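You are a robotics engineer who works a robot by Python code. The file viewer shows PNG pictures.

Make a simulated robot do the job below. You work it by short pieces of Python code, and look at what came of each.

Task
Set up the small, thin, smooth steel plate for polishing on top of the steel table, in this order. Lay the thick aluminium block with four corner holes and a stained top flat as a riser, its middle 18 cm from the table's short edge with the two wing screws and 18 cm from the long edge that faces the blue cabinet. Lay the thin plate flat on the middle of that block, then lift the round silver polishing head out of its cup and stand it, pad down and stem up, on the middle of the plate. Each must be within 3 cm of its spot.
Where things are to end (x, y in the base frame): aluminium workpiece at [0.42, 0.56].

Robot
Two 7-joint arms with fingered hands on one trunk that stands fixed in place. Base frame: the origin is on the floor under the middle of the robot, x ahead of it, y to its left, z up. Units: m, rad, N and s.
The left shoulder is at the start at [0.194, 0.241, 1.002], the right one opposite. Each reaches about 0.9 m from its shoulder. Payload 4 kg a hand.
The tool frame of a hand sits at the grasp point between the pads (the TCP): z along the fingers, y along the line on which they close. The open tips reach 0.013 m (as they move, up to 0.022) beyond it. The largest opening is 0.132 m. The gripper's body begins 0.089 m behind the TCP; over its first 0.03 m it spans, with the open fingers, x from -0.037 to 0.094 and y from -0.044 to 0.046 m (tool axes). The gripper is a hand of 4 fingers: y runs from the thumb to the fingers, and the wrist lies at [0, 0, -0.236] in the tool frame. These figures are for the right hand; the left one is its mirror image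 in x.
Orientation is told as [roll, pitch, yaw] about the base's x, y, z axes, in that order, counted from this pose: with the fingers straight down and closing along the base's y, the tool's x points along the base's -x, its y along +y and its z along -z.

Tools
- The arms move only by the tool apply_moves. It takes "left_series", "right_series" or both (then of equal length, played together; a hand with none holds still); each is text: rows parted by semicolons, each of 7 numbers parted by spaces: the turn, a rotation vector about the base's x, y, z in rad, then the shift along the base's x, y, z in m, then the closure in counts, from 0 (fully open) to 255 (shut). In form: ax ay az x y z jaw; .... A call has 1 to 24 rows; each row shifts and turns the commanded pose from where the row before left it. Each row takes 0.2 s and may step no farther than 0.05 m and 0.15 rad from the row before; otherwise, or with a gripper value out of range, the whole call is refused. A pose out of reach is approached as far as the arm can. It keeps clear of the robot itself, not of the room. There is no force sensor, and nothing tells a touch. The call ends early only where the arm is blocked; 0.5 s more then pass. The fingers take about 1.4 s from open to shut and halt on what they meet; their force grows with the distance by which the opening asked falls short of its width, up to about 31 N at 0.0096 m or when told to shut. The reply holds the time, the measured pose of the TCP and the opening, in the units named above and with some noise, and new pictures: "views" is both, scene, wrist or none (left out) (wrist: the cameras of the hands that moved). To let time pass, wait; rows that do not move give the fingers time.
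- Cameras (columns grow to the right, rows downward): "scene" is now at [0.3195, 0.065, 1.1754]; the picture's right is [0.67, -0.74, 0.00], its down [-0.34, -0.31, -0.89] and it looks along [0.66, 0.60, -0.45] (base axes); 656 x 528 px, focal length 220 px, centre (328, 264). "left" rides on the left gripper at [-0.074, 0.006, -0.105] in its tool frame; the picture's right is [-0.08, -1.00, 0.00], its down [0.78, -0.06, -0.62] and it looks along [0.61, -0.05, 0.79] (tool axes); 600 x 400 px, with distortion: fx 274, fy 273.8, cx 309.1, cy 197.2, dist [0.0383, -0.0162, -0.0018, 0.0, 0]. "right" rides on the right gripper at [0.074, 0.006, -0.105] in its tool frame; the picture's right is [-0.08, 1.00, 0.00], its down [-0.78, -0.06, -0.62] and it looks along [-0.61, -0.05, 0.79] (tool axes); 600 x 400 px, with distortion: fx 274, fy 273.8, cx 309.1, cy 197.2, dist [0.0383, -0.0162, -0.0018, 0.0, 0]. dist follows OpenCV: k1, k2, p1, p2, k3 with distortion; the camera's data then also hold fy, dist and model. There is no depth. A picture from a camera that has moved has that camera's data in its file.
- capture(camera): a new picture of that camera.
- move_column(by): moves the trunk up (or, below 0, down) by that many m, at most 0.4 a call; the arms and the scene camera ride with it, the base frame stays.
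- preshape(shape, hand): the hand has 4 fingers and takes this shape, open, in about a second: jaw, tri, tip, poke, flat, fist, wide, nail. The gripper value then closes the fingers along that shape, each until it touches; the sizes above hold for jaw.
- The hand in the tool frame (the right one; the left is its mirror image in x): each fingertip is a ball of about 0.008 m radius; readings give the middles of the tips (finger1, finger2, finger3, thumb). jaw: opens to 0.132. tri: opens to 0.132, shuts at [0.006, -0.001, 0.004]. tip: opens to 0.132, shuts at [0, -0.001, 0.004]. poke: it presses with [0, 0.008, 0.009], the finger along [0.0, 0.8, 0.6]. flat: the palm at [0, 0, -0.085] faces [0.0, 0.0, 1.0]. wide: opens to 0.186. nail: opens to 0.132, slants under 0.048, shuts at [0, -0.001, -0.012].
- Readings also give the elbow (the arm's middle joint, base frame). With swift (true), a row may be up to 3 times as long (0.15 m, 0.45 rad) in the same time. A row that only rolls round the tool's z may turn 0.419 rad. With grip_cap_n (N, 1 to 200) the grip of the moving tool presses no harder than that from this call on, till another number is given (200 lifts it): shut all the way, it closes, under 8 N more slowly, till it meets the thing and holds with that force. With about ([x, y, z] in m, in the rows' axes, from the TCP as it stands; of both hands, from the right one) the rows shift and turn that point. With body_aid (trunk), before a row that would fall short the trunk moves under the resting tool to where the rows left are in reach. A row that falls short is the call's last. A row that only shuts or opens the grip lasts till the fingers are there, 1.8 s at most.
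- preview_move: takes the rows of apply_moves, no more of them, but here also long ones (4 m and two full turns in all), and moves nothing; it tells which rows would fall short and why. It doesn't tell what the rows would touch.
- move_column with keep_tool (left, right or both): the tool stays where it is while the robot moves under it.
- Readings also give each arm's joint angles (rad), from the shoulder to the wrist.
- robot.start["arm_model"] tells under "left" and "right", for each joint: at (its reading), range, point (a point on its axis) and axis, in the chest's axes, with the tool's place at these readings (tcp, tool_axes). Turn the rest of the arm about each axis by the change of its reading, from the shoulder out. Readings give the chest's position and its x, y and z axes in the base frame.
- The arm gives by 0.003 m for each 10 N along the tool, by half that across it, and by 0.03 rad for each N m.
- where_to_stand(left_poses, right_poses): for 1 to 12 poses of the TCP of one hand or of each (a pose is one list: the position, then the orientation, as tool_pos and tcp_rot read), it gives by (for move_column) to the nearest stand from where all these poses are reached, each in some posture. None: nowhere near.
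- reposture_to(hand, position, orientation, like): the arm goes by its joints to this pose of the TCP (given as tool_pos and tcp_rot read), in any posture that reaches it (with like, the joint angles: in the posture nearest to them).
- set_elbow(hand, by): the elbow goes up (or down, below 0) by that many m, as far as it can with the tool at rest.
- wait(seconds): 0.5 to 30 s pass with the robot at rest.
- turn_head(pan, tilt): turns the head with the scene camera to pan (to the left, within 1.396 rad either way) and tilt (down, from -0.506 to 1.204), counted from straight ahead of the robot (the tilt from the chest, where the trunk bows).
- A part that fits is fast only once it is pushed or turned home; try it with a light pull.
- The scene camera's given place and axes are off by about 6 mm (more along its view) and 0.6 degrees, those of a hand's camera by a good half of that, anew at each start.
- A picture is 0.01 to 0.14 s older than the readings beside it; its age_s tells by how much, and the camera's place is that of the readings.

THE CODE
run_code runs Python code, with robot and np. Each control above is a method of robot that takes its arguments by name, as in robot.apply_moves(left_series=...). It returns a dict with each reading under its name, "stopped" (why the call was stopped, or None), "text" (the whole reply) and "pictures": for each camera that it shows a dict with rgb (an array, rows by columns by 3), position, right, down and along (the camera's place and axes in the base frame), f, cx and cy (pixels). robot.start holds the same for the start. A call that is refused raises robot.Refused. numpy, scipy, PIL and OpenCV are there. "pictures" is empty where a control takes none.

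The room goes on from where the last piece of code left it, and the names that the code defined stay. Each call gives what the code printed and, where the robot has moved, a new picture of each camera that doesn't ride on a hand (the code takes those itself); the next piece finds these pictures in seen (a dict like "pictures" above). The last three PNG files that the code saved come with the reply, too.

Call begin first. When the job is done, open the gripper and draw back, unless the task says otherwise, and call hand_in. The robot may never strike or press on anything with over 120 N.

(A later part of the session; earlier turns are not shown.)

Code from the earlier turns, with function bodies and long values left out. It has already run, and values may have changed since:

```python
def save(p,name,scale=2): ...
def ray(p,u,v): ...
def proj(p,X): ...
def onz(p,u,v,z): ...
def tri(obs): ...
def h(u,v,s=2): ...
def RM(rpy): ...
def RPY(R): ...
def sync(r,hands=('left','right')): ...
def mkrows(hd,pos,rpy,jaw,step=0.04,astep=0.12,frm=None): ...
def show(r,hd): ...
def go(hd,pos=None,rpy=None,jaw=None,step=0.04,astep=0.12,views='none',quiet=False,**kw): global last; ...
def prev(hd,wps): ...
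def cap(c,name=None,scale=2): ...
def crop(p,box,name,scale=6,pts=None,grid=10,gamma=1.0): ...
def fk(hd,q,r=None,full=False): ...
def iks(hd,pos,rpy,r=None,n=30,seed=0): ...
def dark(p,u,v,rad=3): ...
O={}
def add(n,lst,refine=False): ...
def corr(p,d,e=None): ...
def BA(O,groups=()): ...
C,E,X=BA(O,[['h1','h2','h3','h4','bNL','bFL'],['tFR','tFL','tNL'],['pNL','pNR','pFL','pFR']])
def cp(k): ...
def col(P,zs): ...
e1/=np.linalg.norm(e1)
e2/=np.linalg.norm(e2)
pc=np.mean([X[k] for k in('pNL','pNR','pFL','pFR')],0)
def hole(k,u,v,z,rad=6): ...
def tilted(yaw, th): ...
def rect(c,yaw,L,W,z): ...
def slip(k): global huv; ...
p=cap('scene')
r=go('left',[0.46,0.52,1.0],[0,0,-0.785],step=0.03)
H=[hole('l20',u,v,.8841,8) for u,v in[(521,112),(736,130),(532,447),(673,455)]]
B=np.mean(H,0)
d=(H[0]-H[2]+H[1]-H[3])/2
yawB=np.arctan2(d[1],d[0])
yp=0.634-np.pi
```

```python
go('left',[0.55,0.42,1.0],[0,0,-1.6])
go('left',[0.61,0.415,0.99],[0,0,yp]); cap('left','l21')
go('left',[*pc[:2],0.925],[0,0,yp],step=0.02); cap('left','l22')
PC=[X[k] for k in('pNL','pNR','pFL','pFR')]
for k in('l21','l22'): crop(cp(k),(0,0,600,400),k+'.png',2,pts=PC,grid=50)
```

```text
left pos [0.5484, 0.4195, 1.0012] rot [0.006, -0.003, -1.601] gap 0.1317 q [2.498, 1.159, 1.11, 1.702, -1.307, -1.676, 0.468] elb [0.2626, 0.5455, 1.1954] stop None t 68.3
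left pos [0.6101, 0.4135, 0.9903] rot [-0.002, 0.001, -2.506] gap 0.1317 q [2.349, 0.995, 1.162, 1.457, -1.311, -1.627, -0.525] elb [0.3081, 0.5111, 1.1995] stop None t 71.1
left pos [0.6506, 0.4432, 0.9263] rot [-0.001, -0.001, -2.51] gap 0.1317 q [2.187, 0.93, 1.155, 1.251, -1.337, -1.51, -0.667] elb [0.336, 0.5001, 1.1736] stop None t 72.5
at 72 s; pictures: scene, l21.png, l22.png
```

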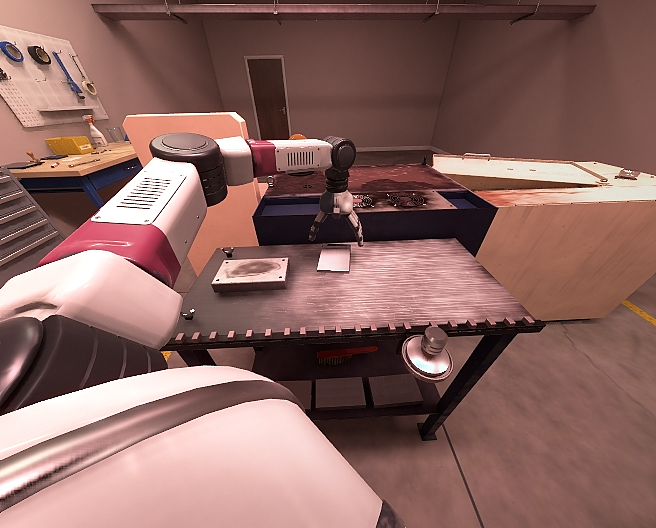

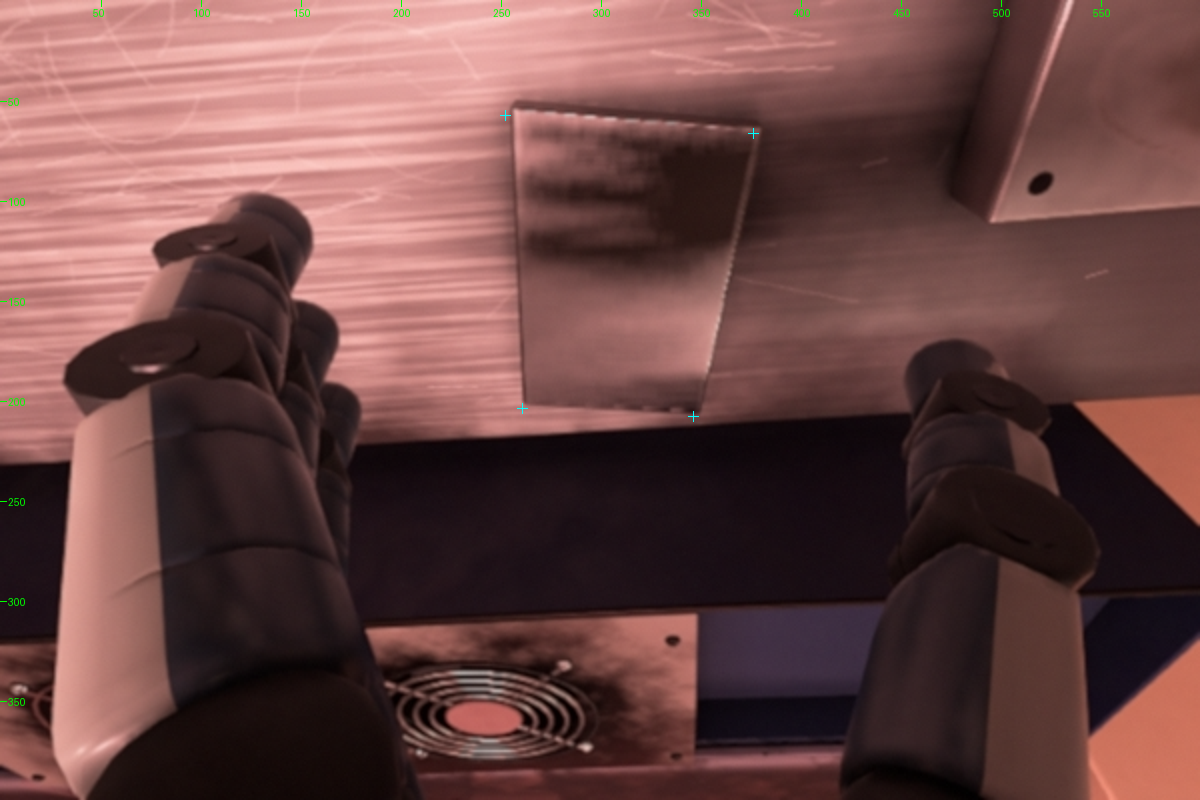

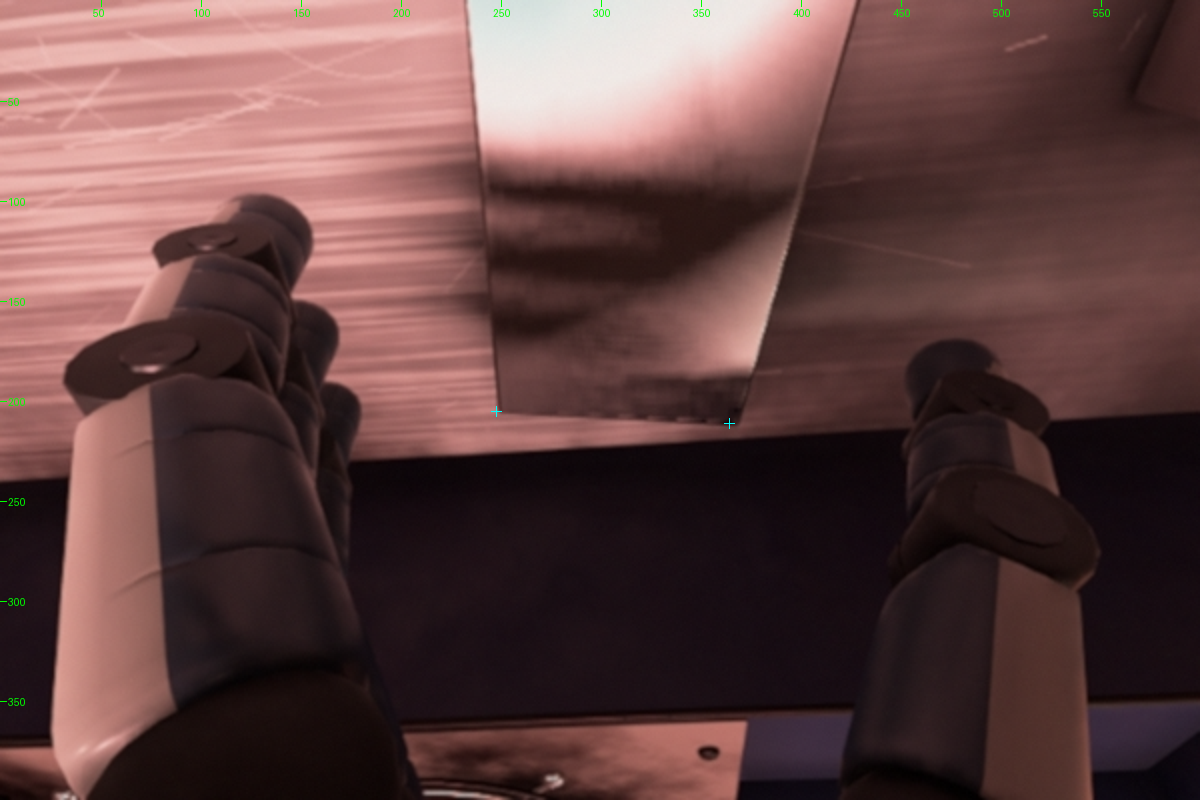

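```python
add('pNR',[('l21',513,109)]);add('pNL',[('l21',759,128)]);add('pFR',[('l21',525,404),('l22',499,412)]);add('pFL',[('l21',699,413),('l22',740,424)])
add('B3',[('l20',521,112),('l21',1041,182),('s20',565,521)],True)
add('B2',[('l20',736,130),('s20',558,553)],True)
add('B4',[('l20',532,447),('s20',452,527)],True)
add('B1',[('l20',673,455),('s20',436,560)],True)
add('h1',[('l6',694,393)],True);add('h4',[('l6',522,384)],True)
O['h1']=[o for o in O['h1'] if o[0]!='s1']
C,E,X=BA(O,[['h1','h2','h3','h4','bNL','bFL','B1','B2','B3','B4'],['tFR','tFL','tNL'],['pNL','pNR','pFL','pFR']])
pc=np.mean([X[k] for k in('pNL','pNR','pFL','pFR')],0); pl=(X['pFL']-X['pNL']+X['pFR']-X['pNR'])/2; ps=(X['pFL']-X['pFR']+X['pNL']-X['pNR'])/2
print('plate',pc,np.linalg.norm(pl),np.linalg.norm(ps),np.arctan2(pl[1],pl[0]),np.arctan2(ps[1],ps[0])-np.pi/2)
print(np.mean([X['B%d'%i] for i in (1,2,3,4)],0))
```

```text
no refine B4 s20 (225.75, 263.25) (np.float64(226.92385235732013), np.float64(259.33069685690657))
h1 [0.6744 0.2257 0.8837] []
h2 [0.7959 0.107  0.8837] []
h3 [0.8521 0.1647 0.8836] []
h4 [0.7298 0.2829 0.8837] []
bNL [0.6554 0.2247 0.8835] []
bFL [0.7288 0.301  0.8836] []
tFR [1.0445 0.1961 0.8469] []
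tFL [0.4238 0.8138 0.847 ] []
tNL [0.1521 0.5461 0.8469] []
stem [0.5069 0.0814 0.9354] [('l4', [-0.8, 1.4])]
pNL [0.5616 0.4424 0.8598] []
pNR [0.619  0.3648 0.8599] []
pFL [0.6796 0.5306 0.8597] []
pFR [0.7375 0.4516 0.8599] []
B3 [0.5062 0.5299 0.8836] []
B2 [0.4502 0.4738 0.8836] []
B4 [0.3868 0.6489 0.8835] []
B1 [0.3313 0.5927 0.8836] []
{'s': array([-0.0003,  0.0038, -0.0002, -0.0014, -0.0101,  0.0144]), 'l': array([-0.0034,  0.0027,  0.0006, -0.0018,  0.0011,  0.0058]), 'r': array([-0.0028,  0.0003, -0.0012,  0.0023,  0.0064, -0.001 ])} 40.615742910837795
plate [0.6494 0.4473 0.8598] 0.14710759037427032 0.09724189468497177 0.6368969395856731 0.6344526521052143
[0.4186 0.5613 0.8836]
at 72 s; pictures: none, as the robot has not moved
```

```python
yp=0.6357-np.pi
r=go('left',[*pc[:2],0.885],[0,0,yp],jaw=22,step=0.012)
r=robot.wait(seconds=0.5); show(r,'left'); last=r; sync(r,('left',))
r=go('left',[*pc[:2],0.872],[0,0,yp],step=0.005)
cap('left','l23'); PC=[X[k] for k in('pNL','pNR','pFL','pFR')]; crop(cp('l23'),(0,0,600,400),'l23.png',2,pts=PC+rect(pc,yp,.147,.097,.86),grid=50)
p=cap('scene','s23'); crop(p,(285,200,385,290),'a.png',9,gamma=0.7)
```

```text
left pos [0.6495, 0.4453, 0.8852] rot [-0.002, 0.002, -2.509] gap 0.1191 q [2.133, 0.939, 1.122, 1.265, -1.346, -1.422, -0.665] elb [0.3383, 0.5015, 1.1627] stop None t 73.7
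left pos [0.6495, 0.4452, 0.8856] rot [-0.002, 0.002, -2.509] gap 0.1192 q [2.133, 0.939, 1.122, 1.265, -1.346, -1.422, -0.665] elb [0.3383, 0.5015, 1.1627] stop None t 74.2
left pos [0.6484, 0.4485, 0.8717] rot [0.004, -0.003, -2.506] gap 0.1195 q [2.112, 0.942, 1.114, 1.26, -1.34, -1.395, -0.677] elb [0.3435, 0.5021, 1.1555] stop None t 75.2
at 75 s; pictures: scene, l23.png, s23.png, a.png
```

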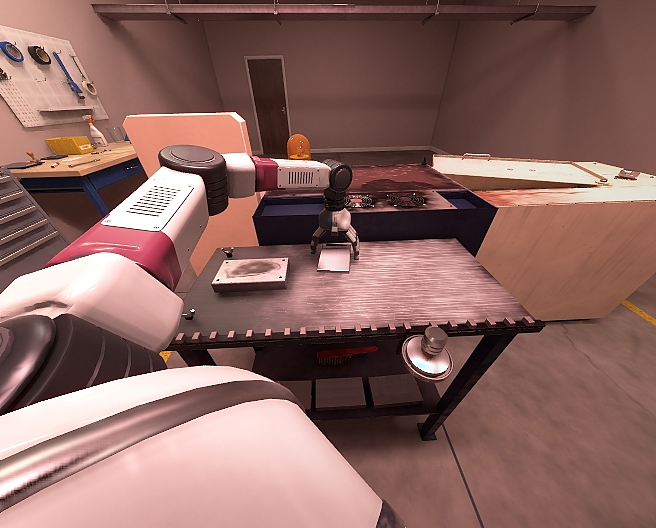

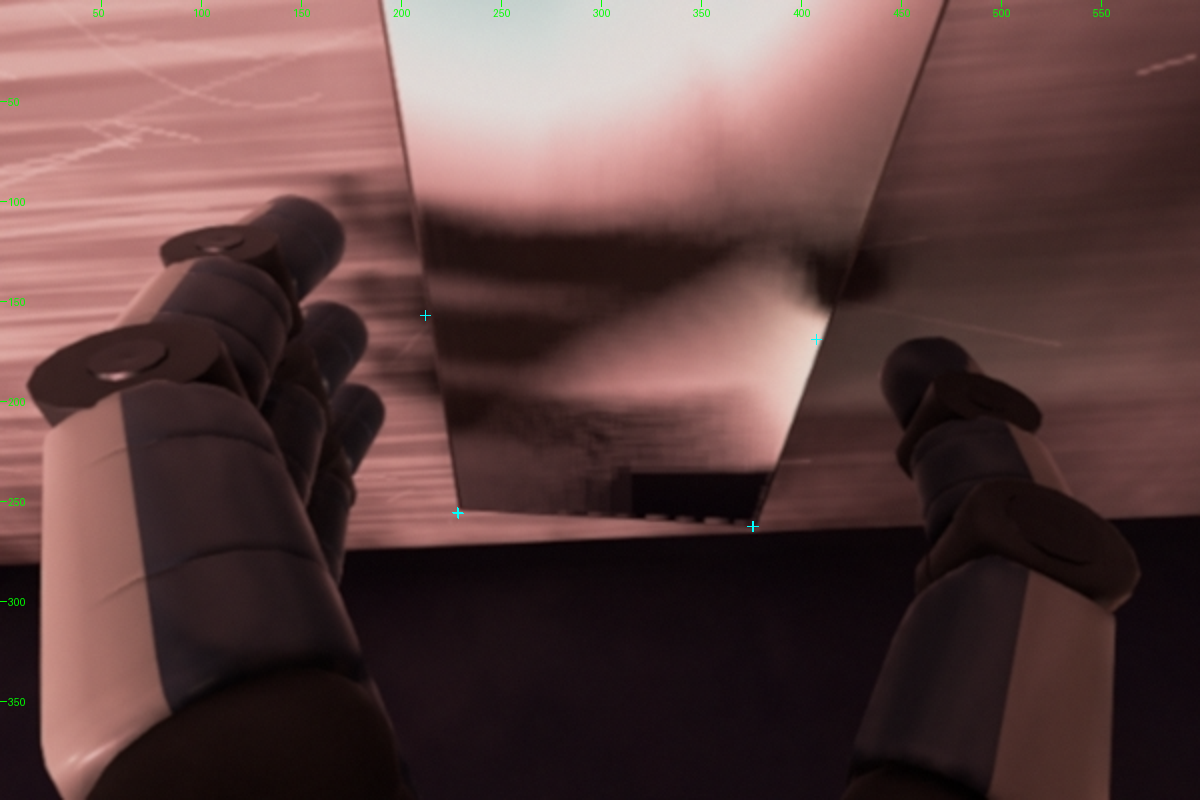

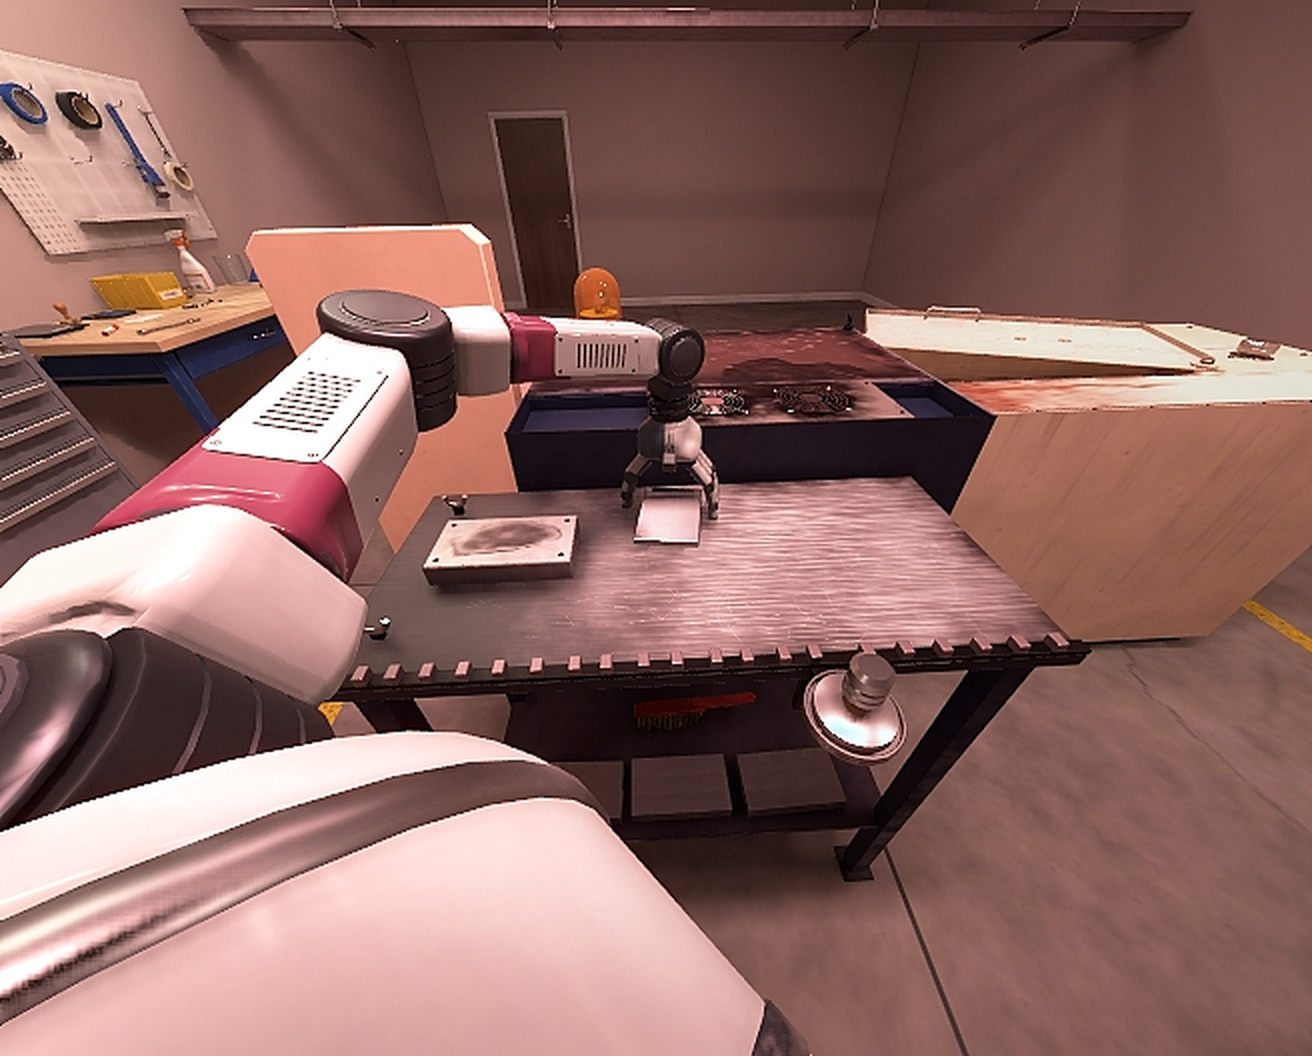

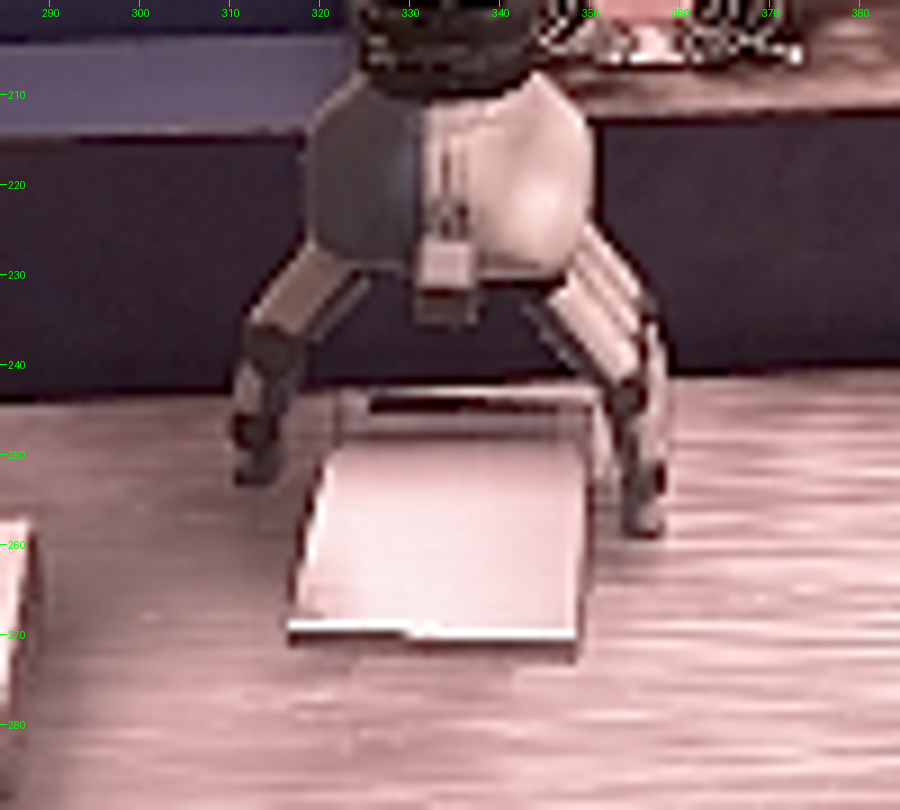

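```python
r=go('left',jaw=34,quiet=True)
for z in np.arange(0.869,0.8575,-0.0015):
    r=go('left',[*pc[:2],z],None,quiet=True)
    print(round(z,4),r['left_tool_pos'],r['left_tcp_rot'],r['left_finger_gap'],[t[2] for t in r['left_fingertips']])
    if r['left_tool_pos'][2]-z>0.0025: break
cap('left','l24')
```

```text
0.869 [0.6499, 0.4499, 0.8685] [0.002, -0.003, -2.506] 0.1147 [0.0049, 0.0052, 0.0047, 0.0034]
0.8675 [0.6496, 0.4497, 0.869] [0.002, -0.003, -2.506] 0.1147 [0.0049, 0.0052, 0.0047, 0.0034]
0.866 [0.6487, 0.4485, 0.8678] [0.002, -0.003, -2.506] 0.1147 [0.0049, 0.0052, 0.0047, 0.0034]
0.8645 [0.6494, 0.4487, 0.8652] [0.002, -0.003, -2.506] 0.1147 [0.0049, 0.0052, 0.0047, 0.0034]
0.863 [0.6501, 0.449, 0.8647] [0.002, -0.003, -2.506] 0.1147 [0.0049, 0.0052, 0.0047, 0.0034]
0.8615 [0.6476, 0.4486, 0.8622] [0.004, -0.003, -2.506] 0.1147 [0.0049, 0.0052, 0.0047, 0.0034]
0.86 [0.6492, 0.4482, 0.86] [0.002, -0.003, -2.506] 0.1147 [0.0049, 0.0052, 0.0047, 0.0034]
0.8585 [0.6491, 0.4487, 0.8593] [0.002, -0.003, -2.506] 0.1147 [0.0049, 0.0052, 0.0047, 0.0034]
at 80 s; pictures: scene, l24.png
```

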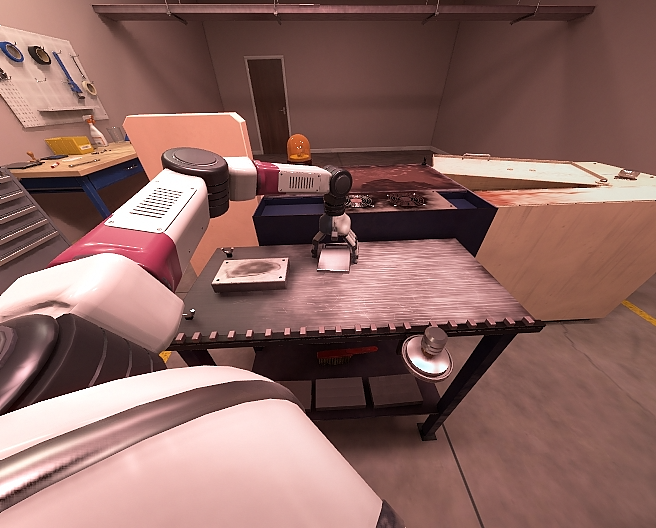

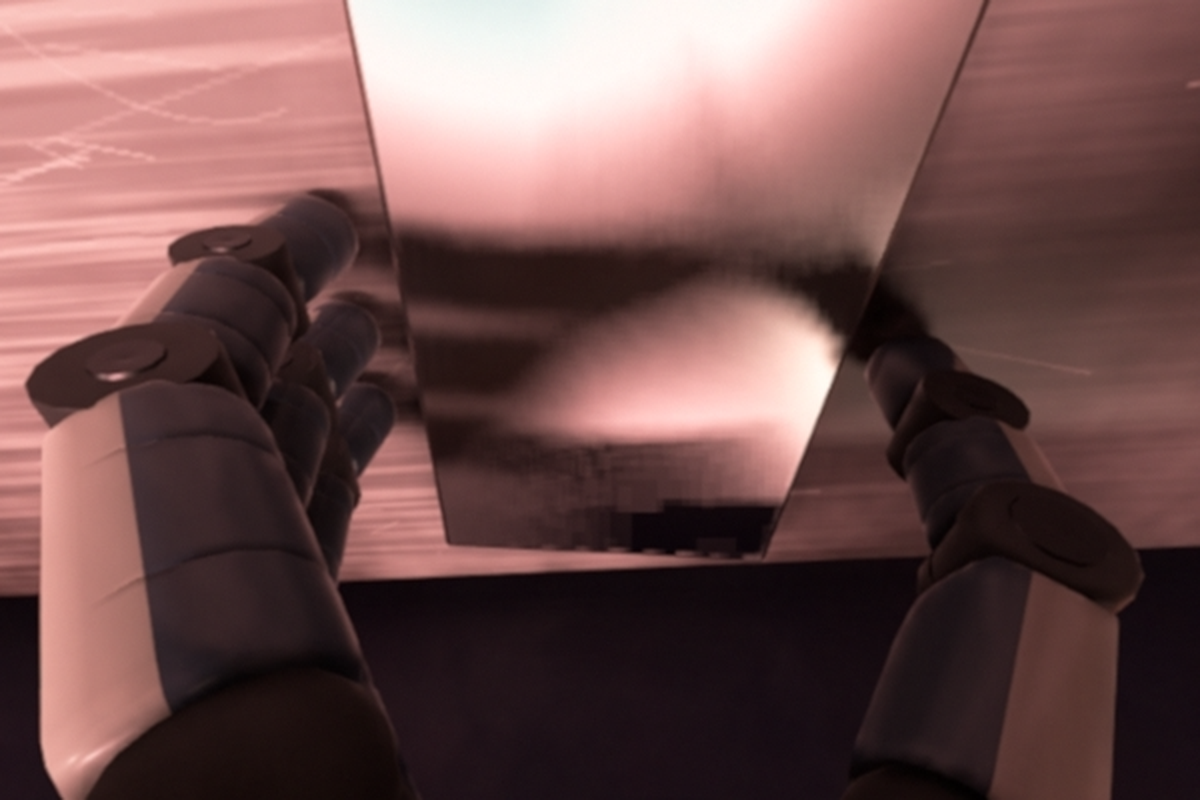

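```python
for z in np.arange(0.857,0.851,-0.0015):
    r=go('left',[*pc[:2],z],None,quiet=True)
    print(round(z,4),r['left_tool_pos'],r['left_tcp_rot'],r['left_finger_gap'],[t[2] for t in r['left_fingertips']],r['left_joint angles'])
    if r['left_tool_pos'][2]-z>0.0025: break
cap('left','l25')
```

```text
0.857 [0.65, 0.4492, 0.8579] [0.002, -0.003, -2.506] 0.1147 [0.0049, 0.0052, 0.0047, 0.0034] [2.091, 0.937, 1.103, 1.257, -1.34, -1.363, -0.675]
0.8555 [0.6501, 0.449, 0.8576] [0.002, -0.001, -2.506] 0.1147 [0.0049, 0.0052, 0.0047, 0.0034] [2.089, 0.937, 1.101, 1.257, -1.34, -1.361, -0.675]
0.854 [0.6502, 0.4488, 0.8574] [0.004, -0.003, -2.506] 0.1148 [0.0054, 0.0052, 0.0047, 0.003] [2.087, 0.935, 1.101, 1.255, -1.339, -1.361, -0.677]
at 82 s; pictures: scene, l25.png
```

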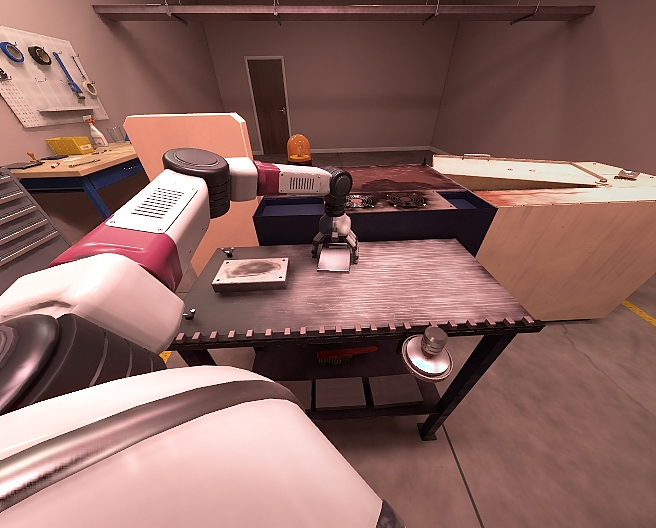

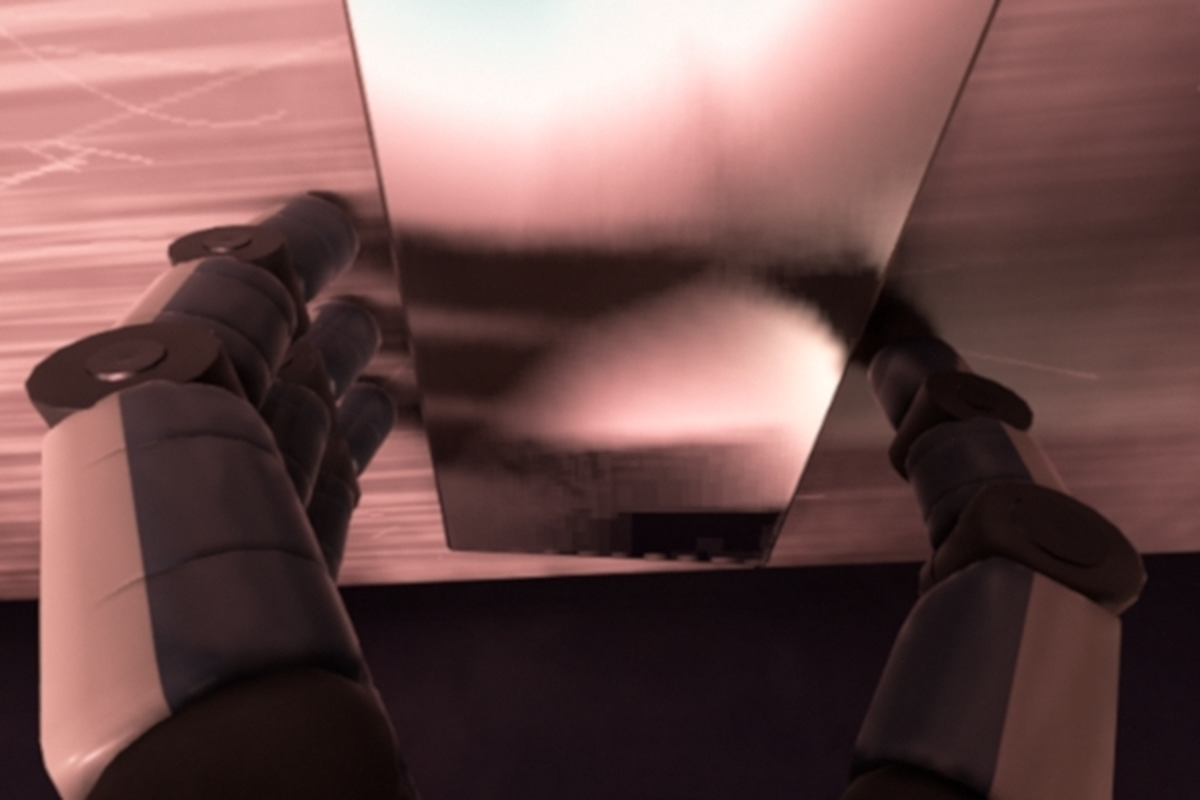

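```python
r=go('left',[*pc[:2],0.8568],None)
r=go('left',jaw=255); print(r['left_fingertips'])
cap('left','l26')
p=cap('scene','s26'); crop(p,(285,200,385,290),'a.png',9,gamma=0.7)
```

```text
left pos [0.6498, 0.4492, 0.8575] rot [0.002, -0.003, -2.506] gap 0.1143 q [2.093, 0.937, 1.1, 1.258, -1.34, -1.363, -0.675] elb [0.3415, 0.5012, 1.1541] stop None t 82.5
left pos [0.6496, 0.447, 0.8585] rot [0.004, -0.003, -2.506] gap 0.0992 q [2.093, 0.937, 1.1, 1.258, -1.339, -1.361, -0.675] elb [0.3415, 0.5012, 1.1541] stop None t 83.3
[[-0.024, 0.0573, 0.0055], [-0.0005, 0.0567, 0.0051], [0.0229, 0.0553, 0.0049], [0.0, -0.0614, 0.0032]]
at 83 s; pictures: scene, l26.png, s26.png, a.png
```

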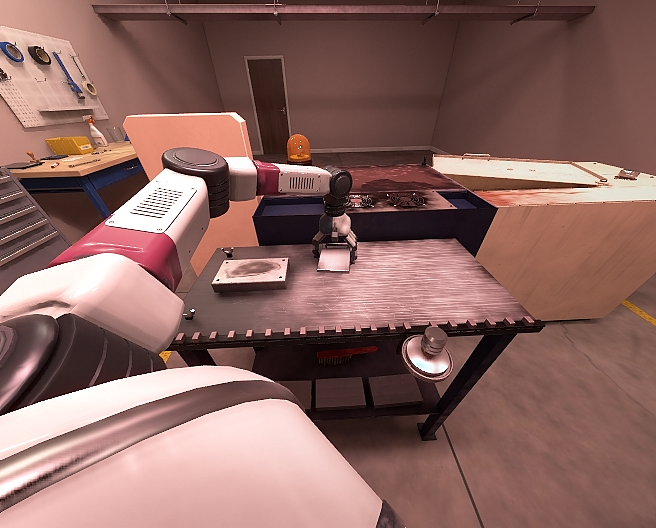

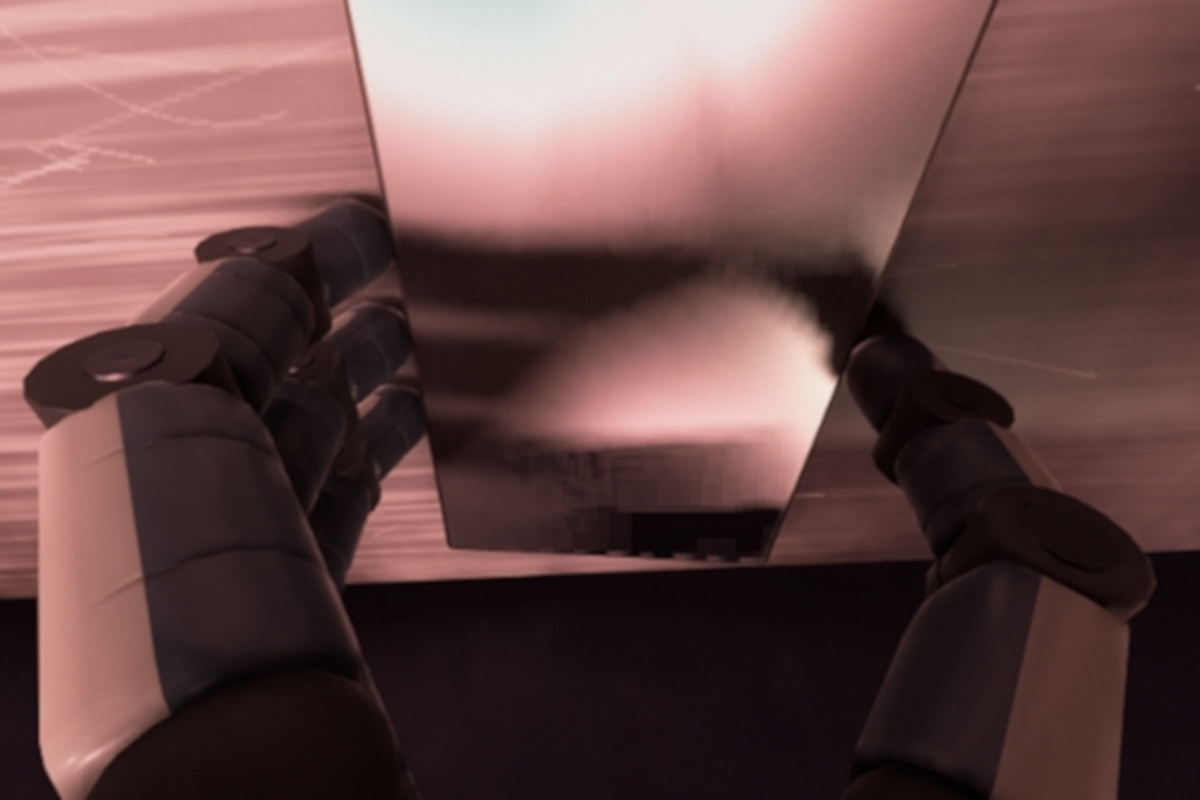

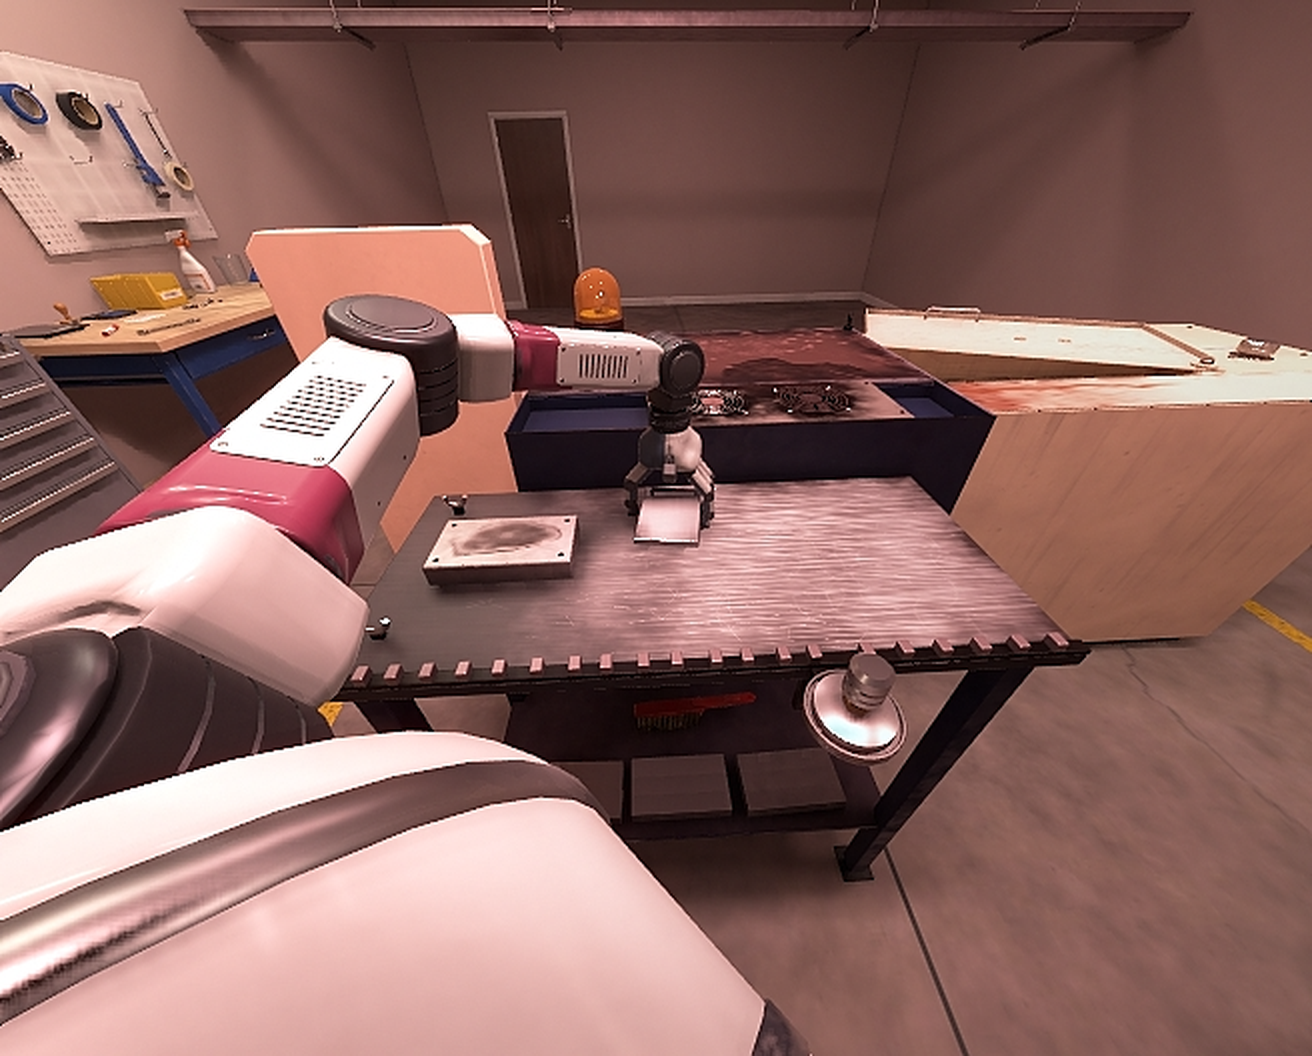

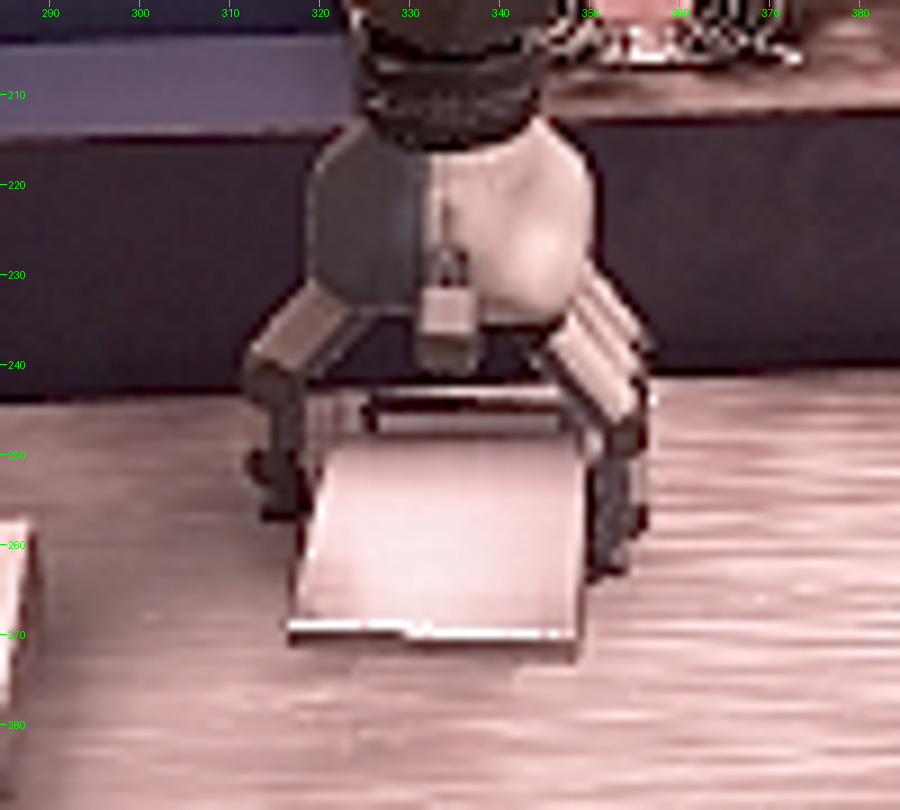

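```python
r=robot.wait(seconds=1.0); show(r,'left'); print(r['left_fingertips'])
r=go('left',[*pc[:2],0.869],None,step=0.003); print(r['left_fingertips'])
cap('left','l27')
p=cap('scene'); crop(p,(285,200,385,290),'a.png',9,gamma=0.7)
```

```text
left pos [0.6497, 0.4468, 0.8589] rot [0.004, -0.001, -2.506] gap 0.0909 q [2.093, 0.937, 1.101, 1.258, -1.339, -1.361, -0.675] elb [0.3415, 0.5012, 1.1541] stop None t 84.3
[[-0.023, 0.0542, 0.0057], [-0.0003, 0.0539, 0.0047], [0.0237, 0.0542, 0.0054], [0.0004, -0.0565, 0.004]]
left pos [0.6488, 0.4482, 0.8703] rot [0.004, -0.003, -2.506] gap 0.0896 q [2.072, 0.944, 1.157, 1.257, -1.365, -1.403, -0.672] elb [0.3373, 0.5051, 1.1542] stop None t 86.6
[[-0.023, 0.0542, 0.0057], [-0.0003, 0.0539, 0.0047], [0.0237, 0.0542, 0.0054], [0.0004, -0.0565, 0.004]]
at 87 s; pictures: scene, l27.png, a.png
```

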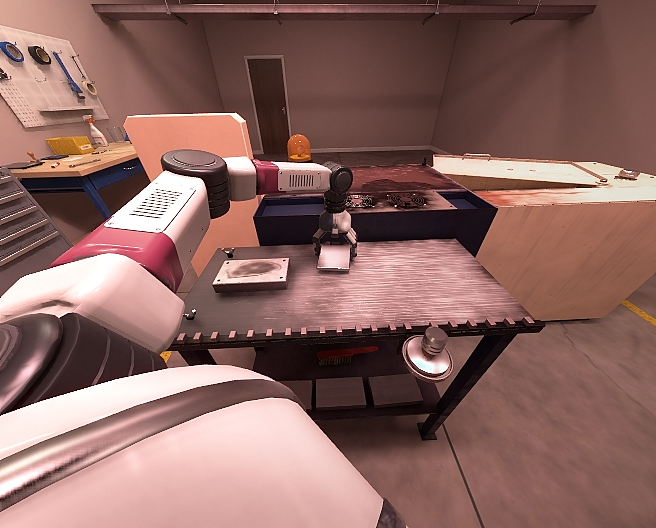

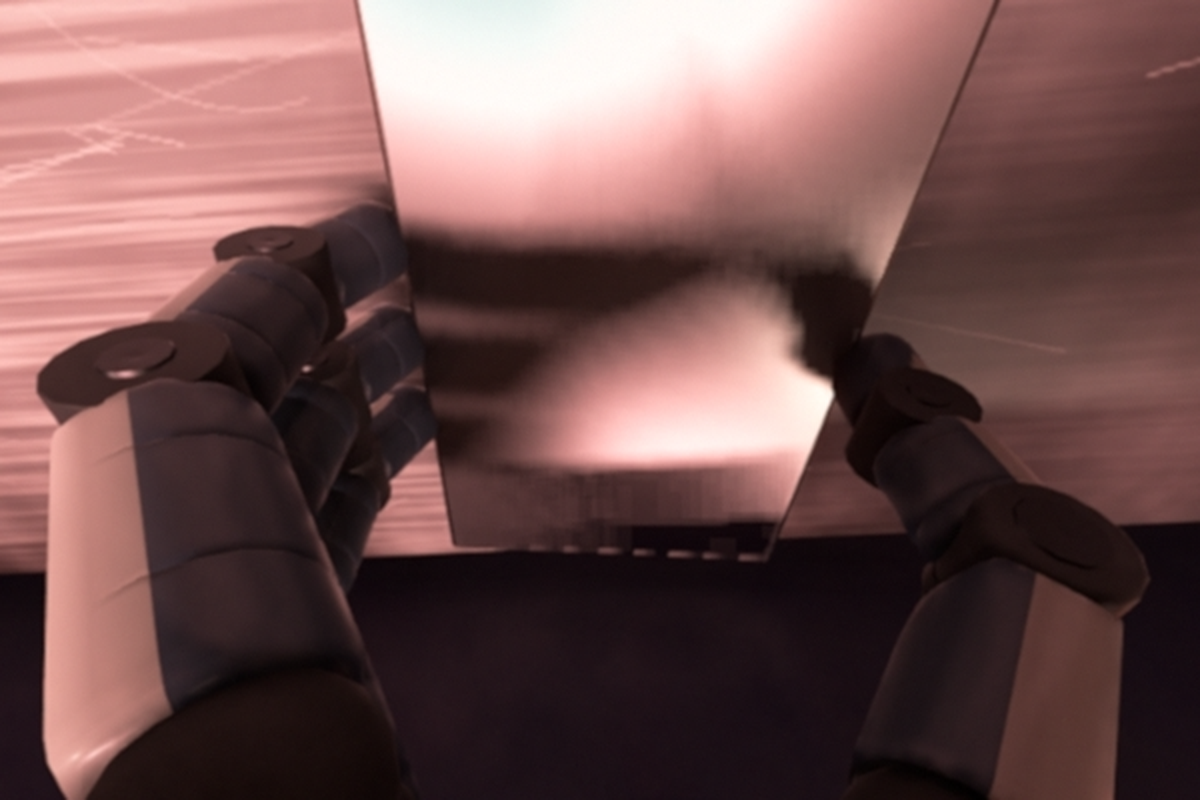

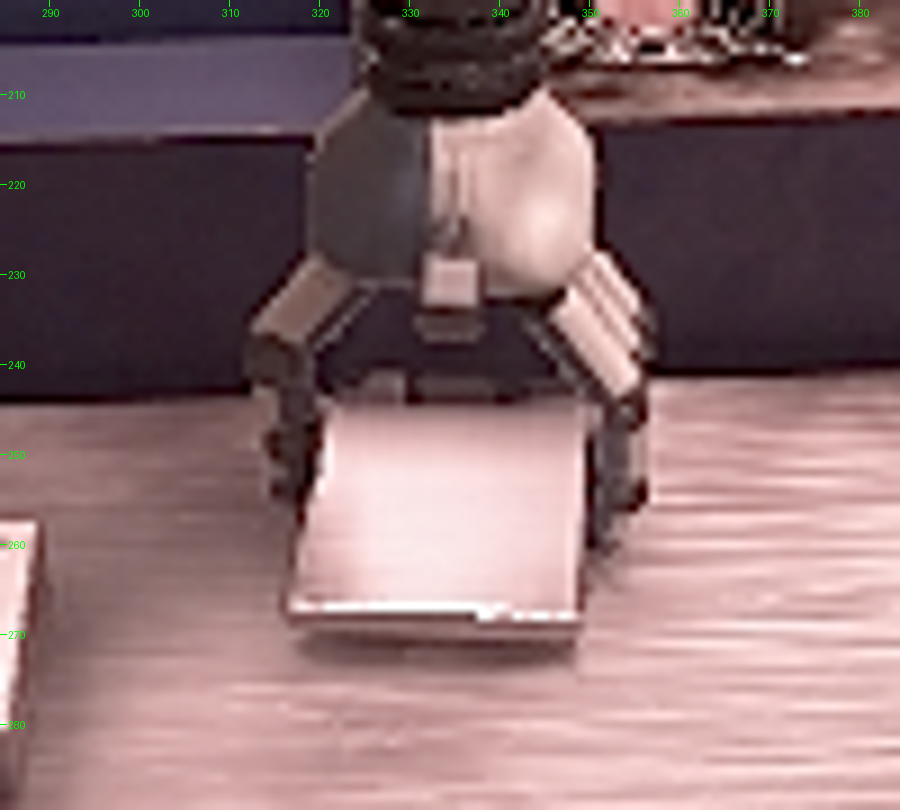

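```python
r=go('left',[0.597,0.395,0.874],None,step=0.013)
r=go('left',[0.585,0.395,0.88],[0,0,-0.787],step=0.01,astep=0.11); print(r['left_fingertips'])
cap('left','l28')
p=cap('scene'); crop(p,(270,210,400,310),'a.png',8,gamma=0.7)
```

```text
left pos [0.5974, 0.3979, 0.8747] rot [0.002, -0.003, -2.506] gap 0.0896 q [2.157, 1.045, 1.119, 1.606, -1.412, -1.391, -0.426] elb [0.3076, 0.5261, 1.1613] stop None t 88.4
left pos [0.5849, 0.3971, 0.8811] rot [0.007, -0.002, -0.787] gap 0.0895 q [2.255, 1.065, 1.025, 1.672, -1.396, -1.374, 1.323] elb [0.296, 0.5292, 1.173] stop None t 91.9
[[-0.023, 0.0542, 0.0057], [-0.0003, 0.0539, 0.0047], [0.0237, 0.0542, 0.0054], [0.0004, -0.0565, 0.004]]
at 92 s; pictures: scene, l28.png, a.png
```

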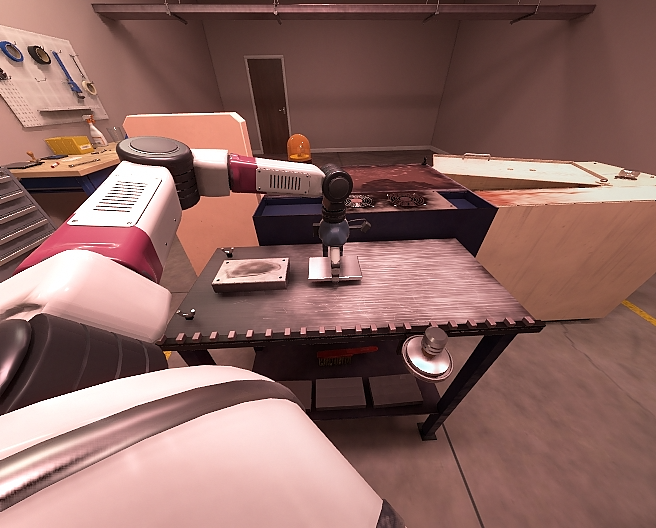

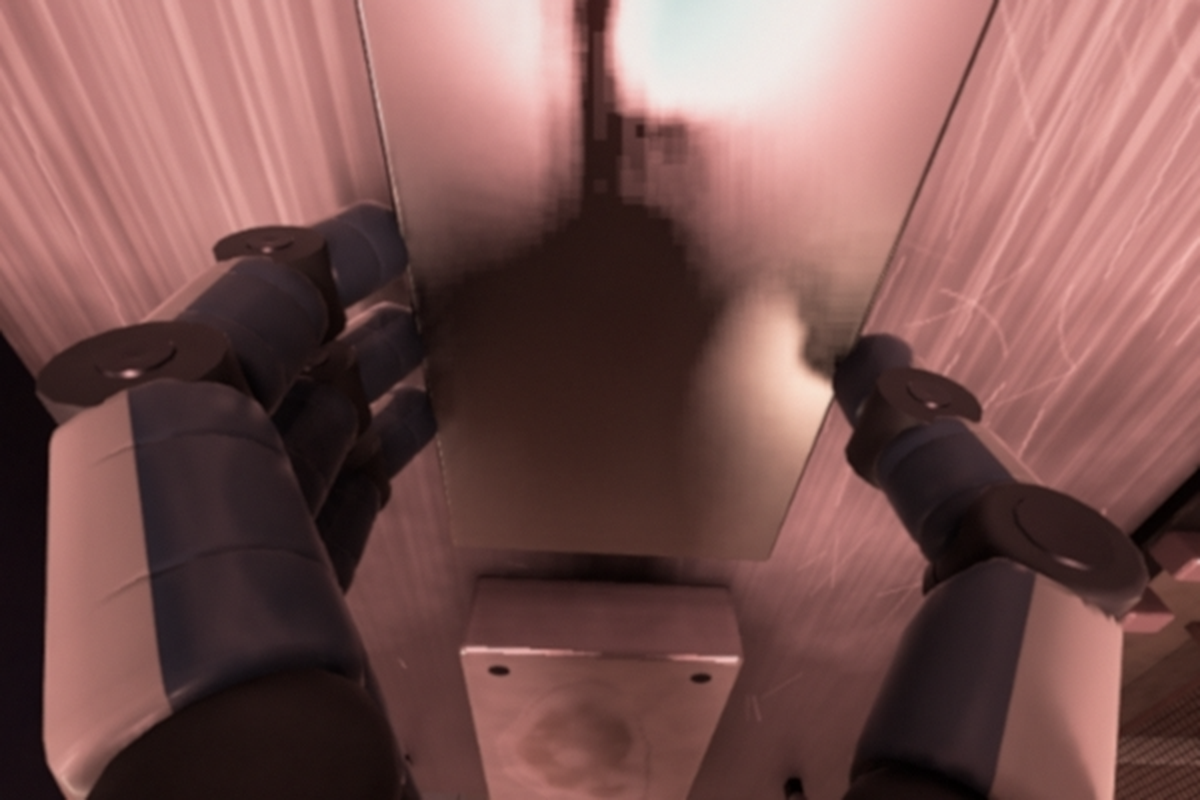

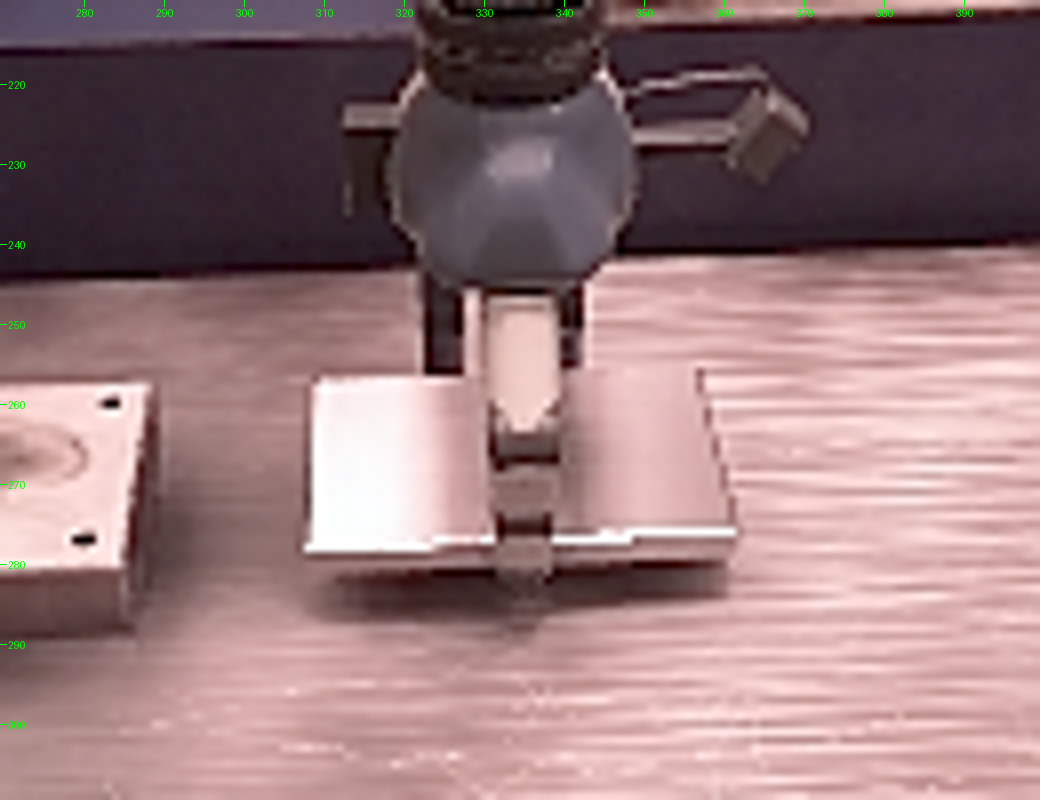

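```python
B=np.array([0.419,0.5608,0.8836])
r=go('left',[0.583,0.395,0.912],None,step=0.008)
r=go('left',[B[0],B[1]-0.001,0.909],None,step=0.016); print(r['left_fingertips'])
cap('left','l29')
p=cap('scene'); crop(p,(190,210,320,310),'a.png',8,gamma=0.7)
```

```text
left pos [0.5829, 0.3964, 0.9125] rot [0.006, 0.0, -0.791] gap 0.0895 q [2.313, 1.075, 1.063, 1.679, -1.374, -1.454, 1.318] elb [0.2933, 0.5312, 1.1788] stop None t 93.4
left pos [0.4177, 0.5608, 0.9092] rot [0.003, -0.005, -0.784] gap 0.0895 q [2.538, 1.733, 1.063, 1.881, -1.614, -1.772, 0.958] elb [0.104, 0.5817, 1.0839] stop None t 96.9
[[-0.023, 0.0542, 0.0057], [-0.0003, 0.0539, 0.0047], [0.0237, 0.0542, 0.0054], [0.0004, -0.0565, 0.004]]
at 97 s; pictures: scene, l29.png, a.png
```

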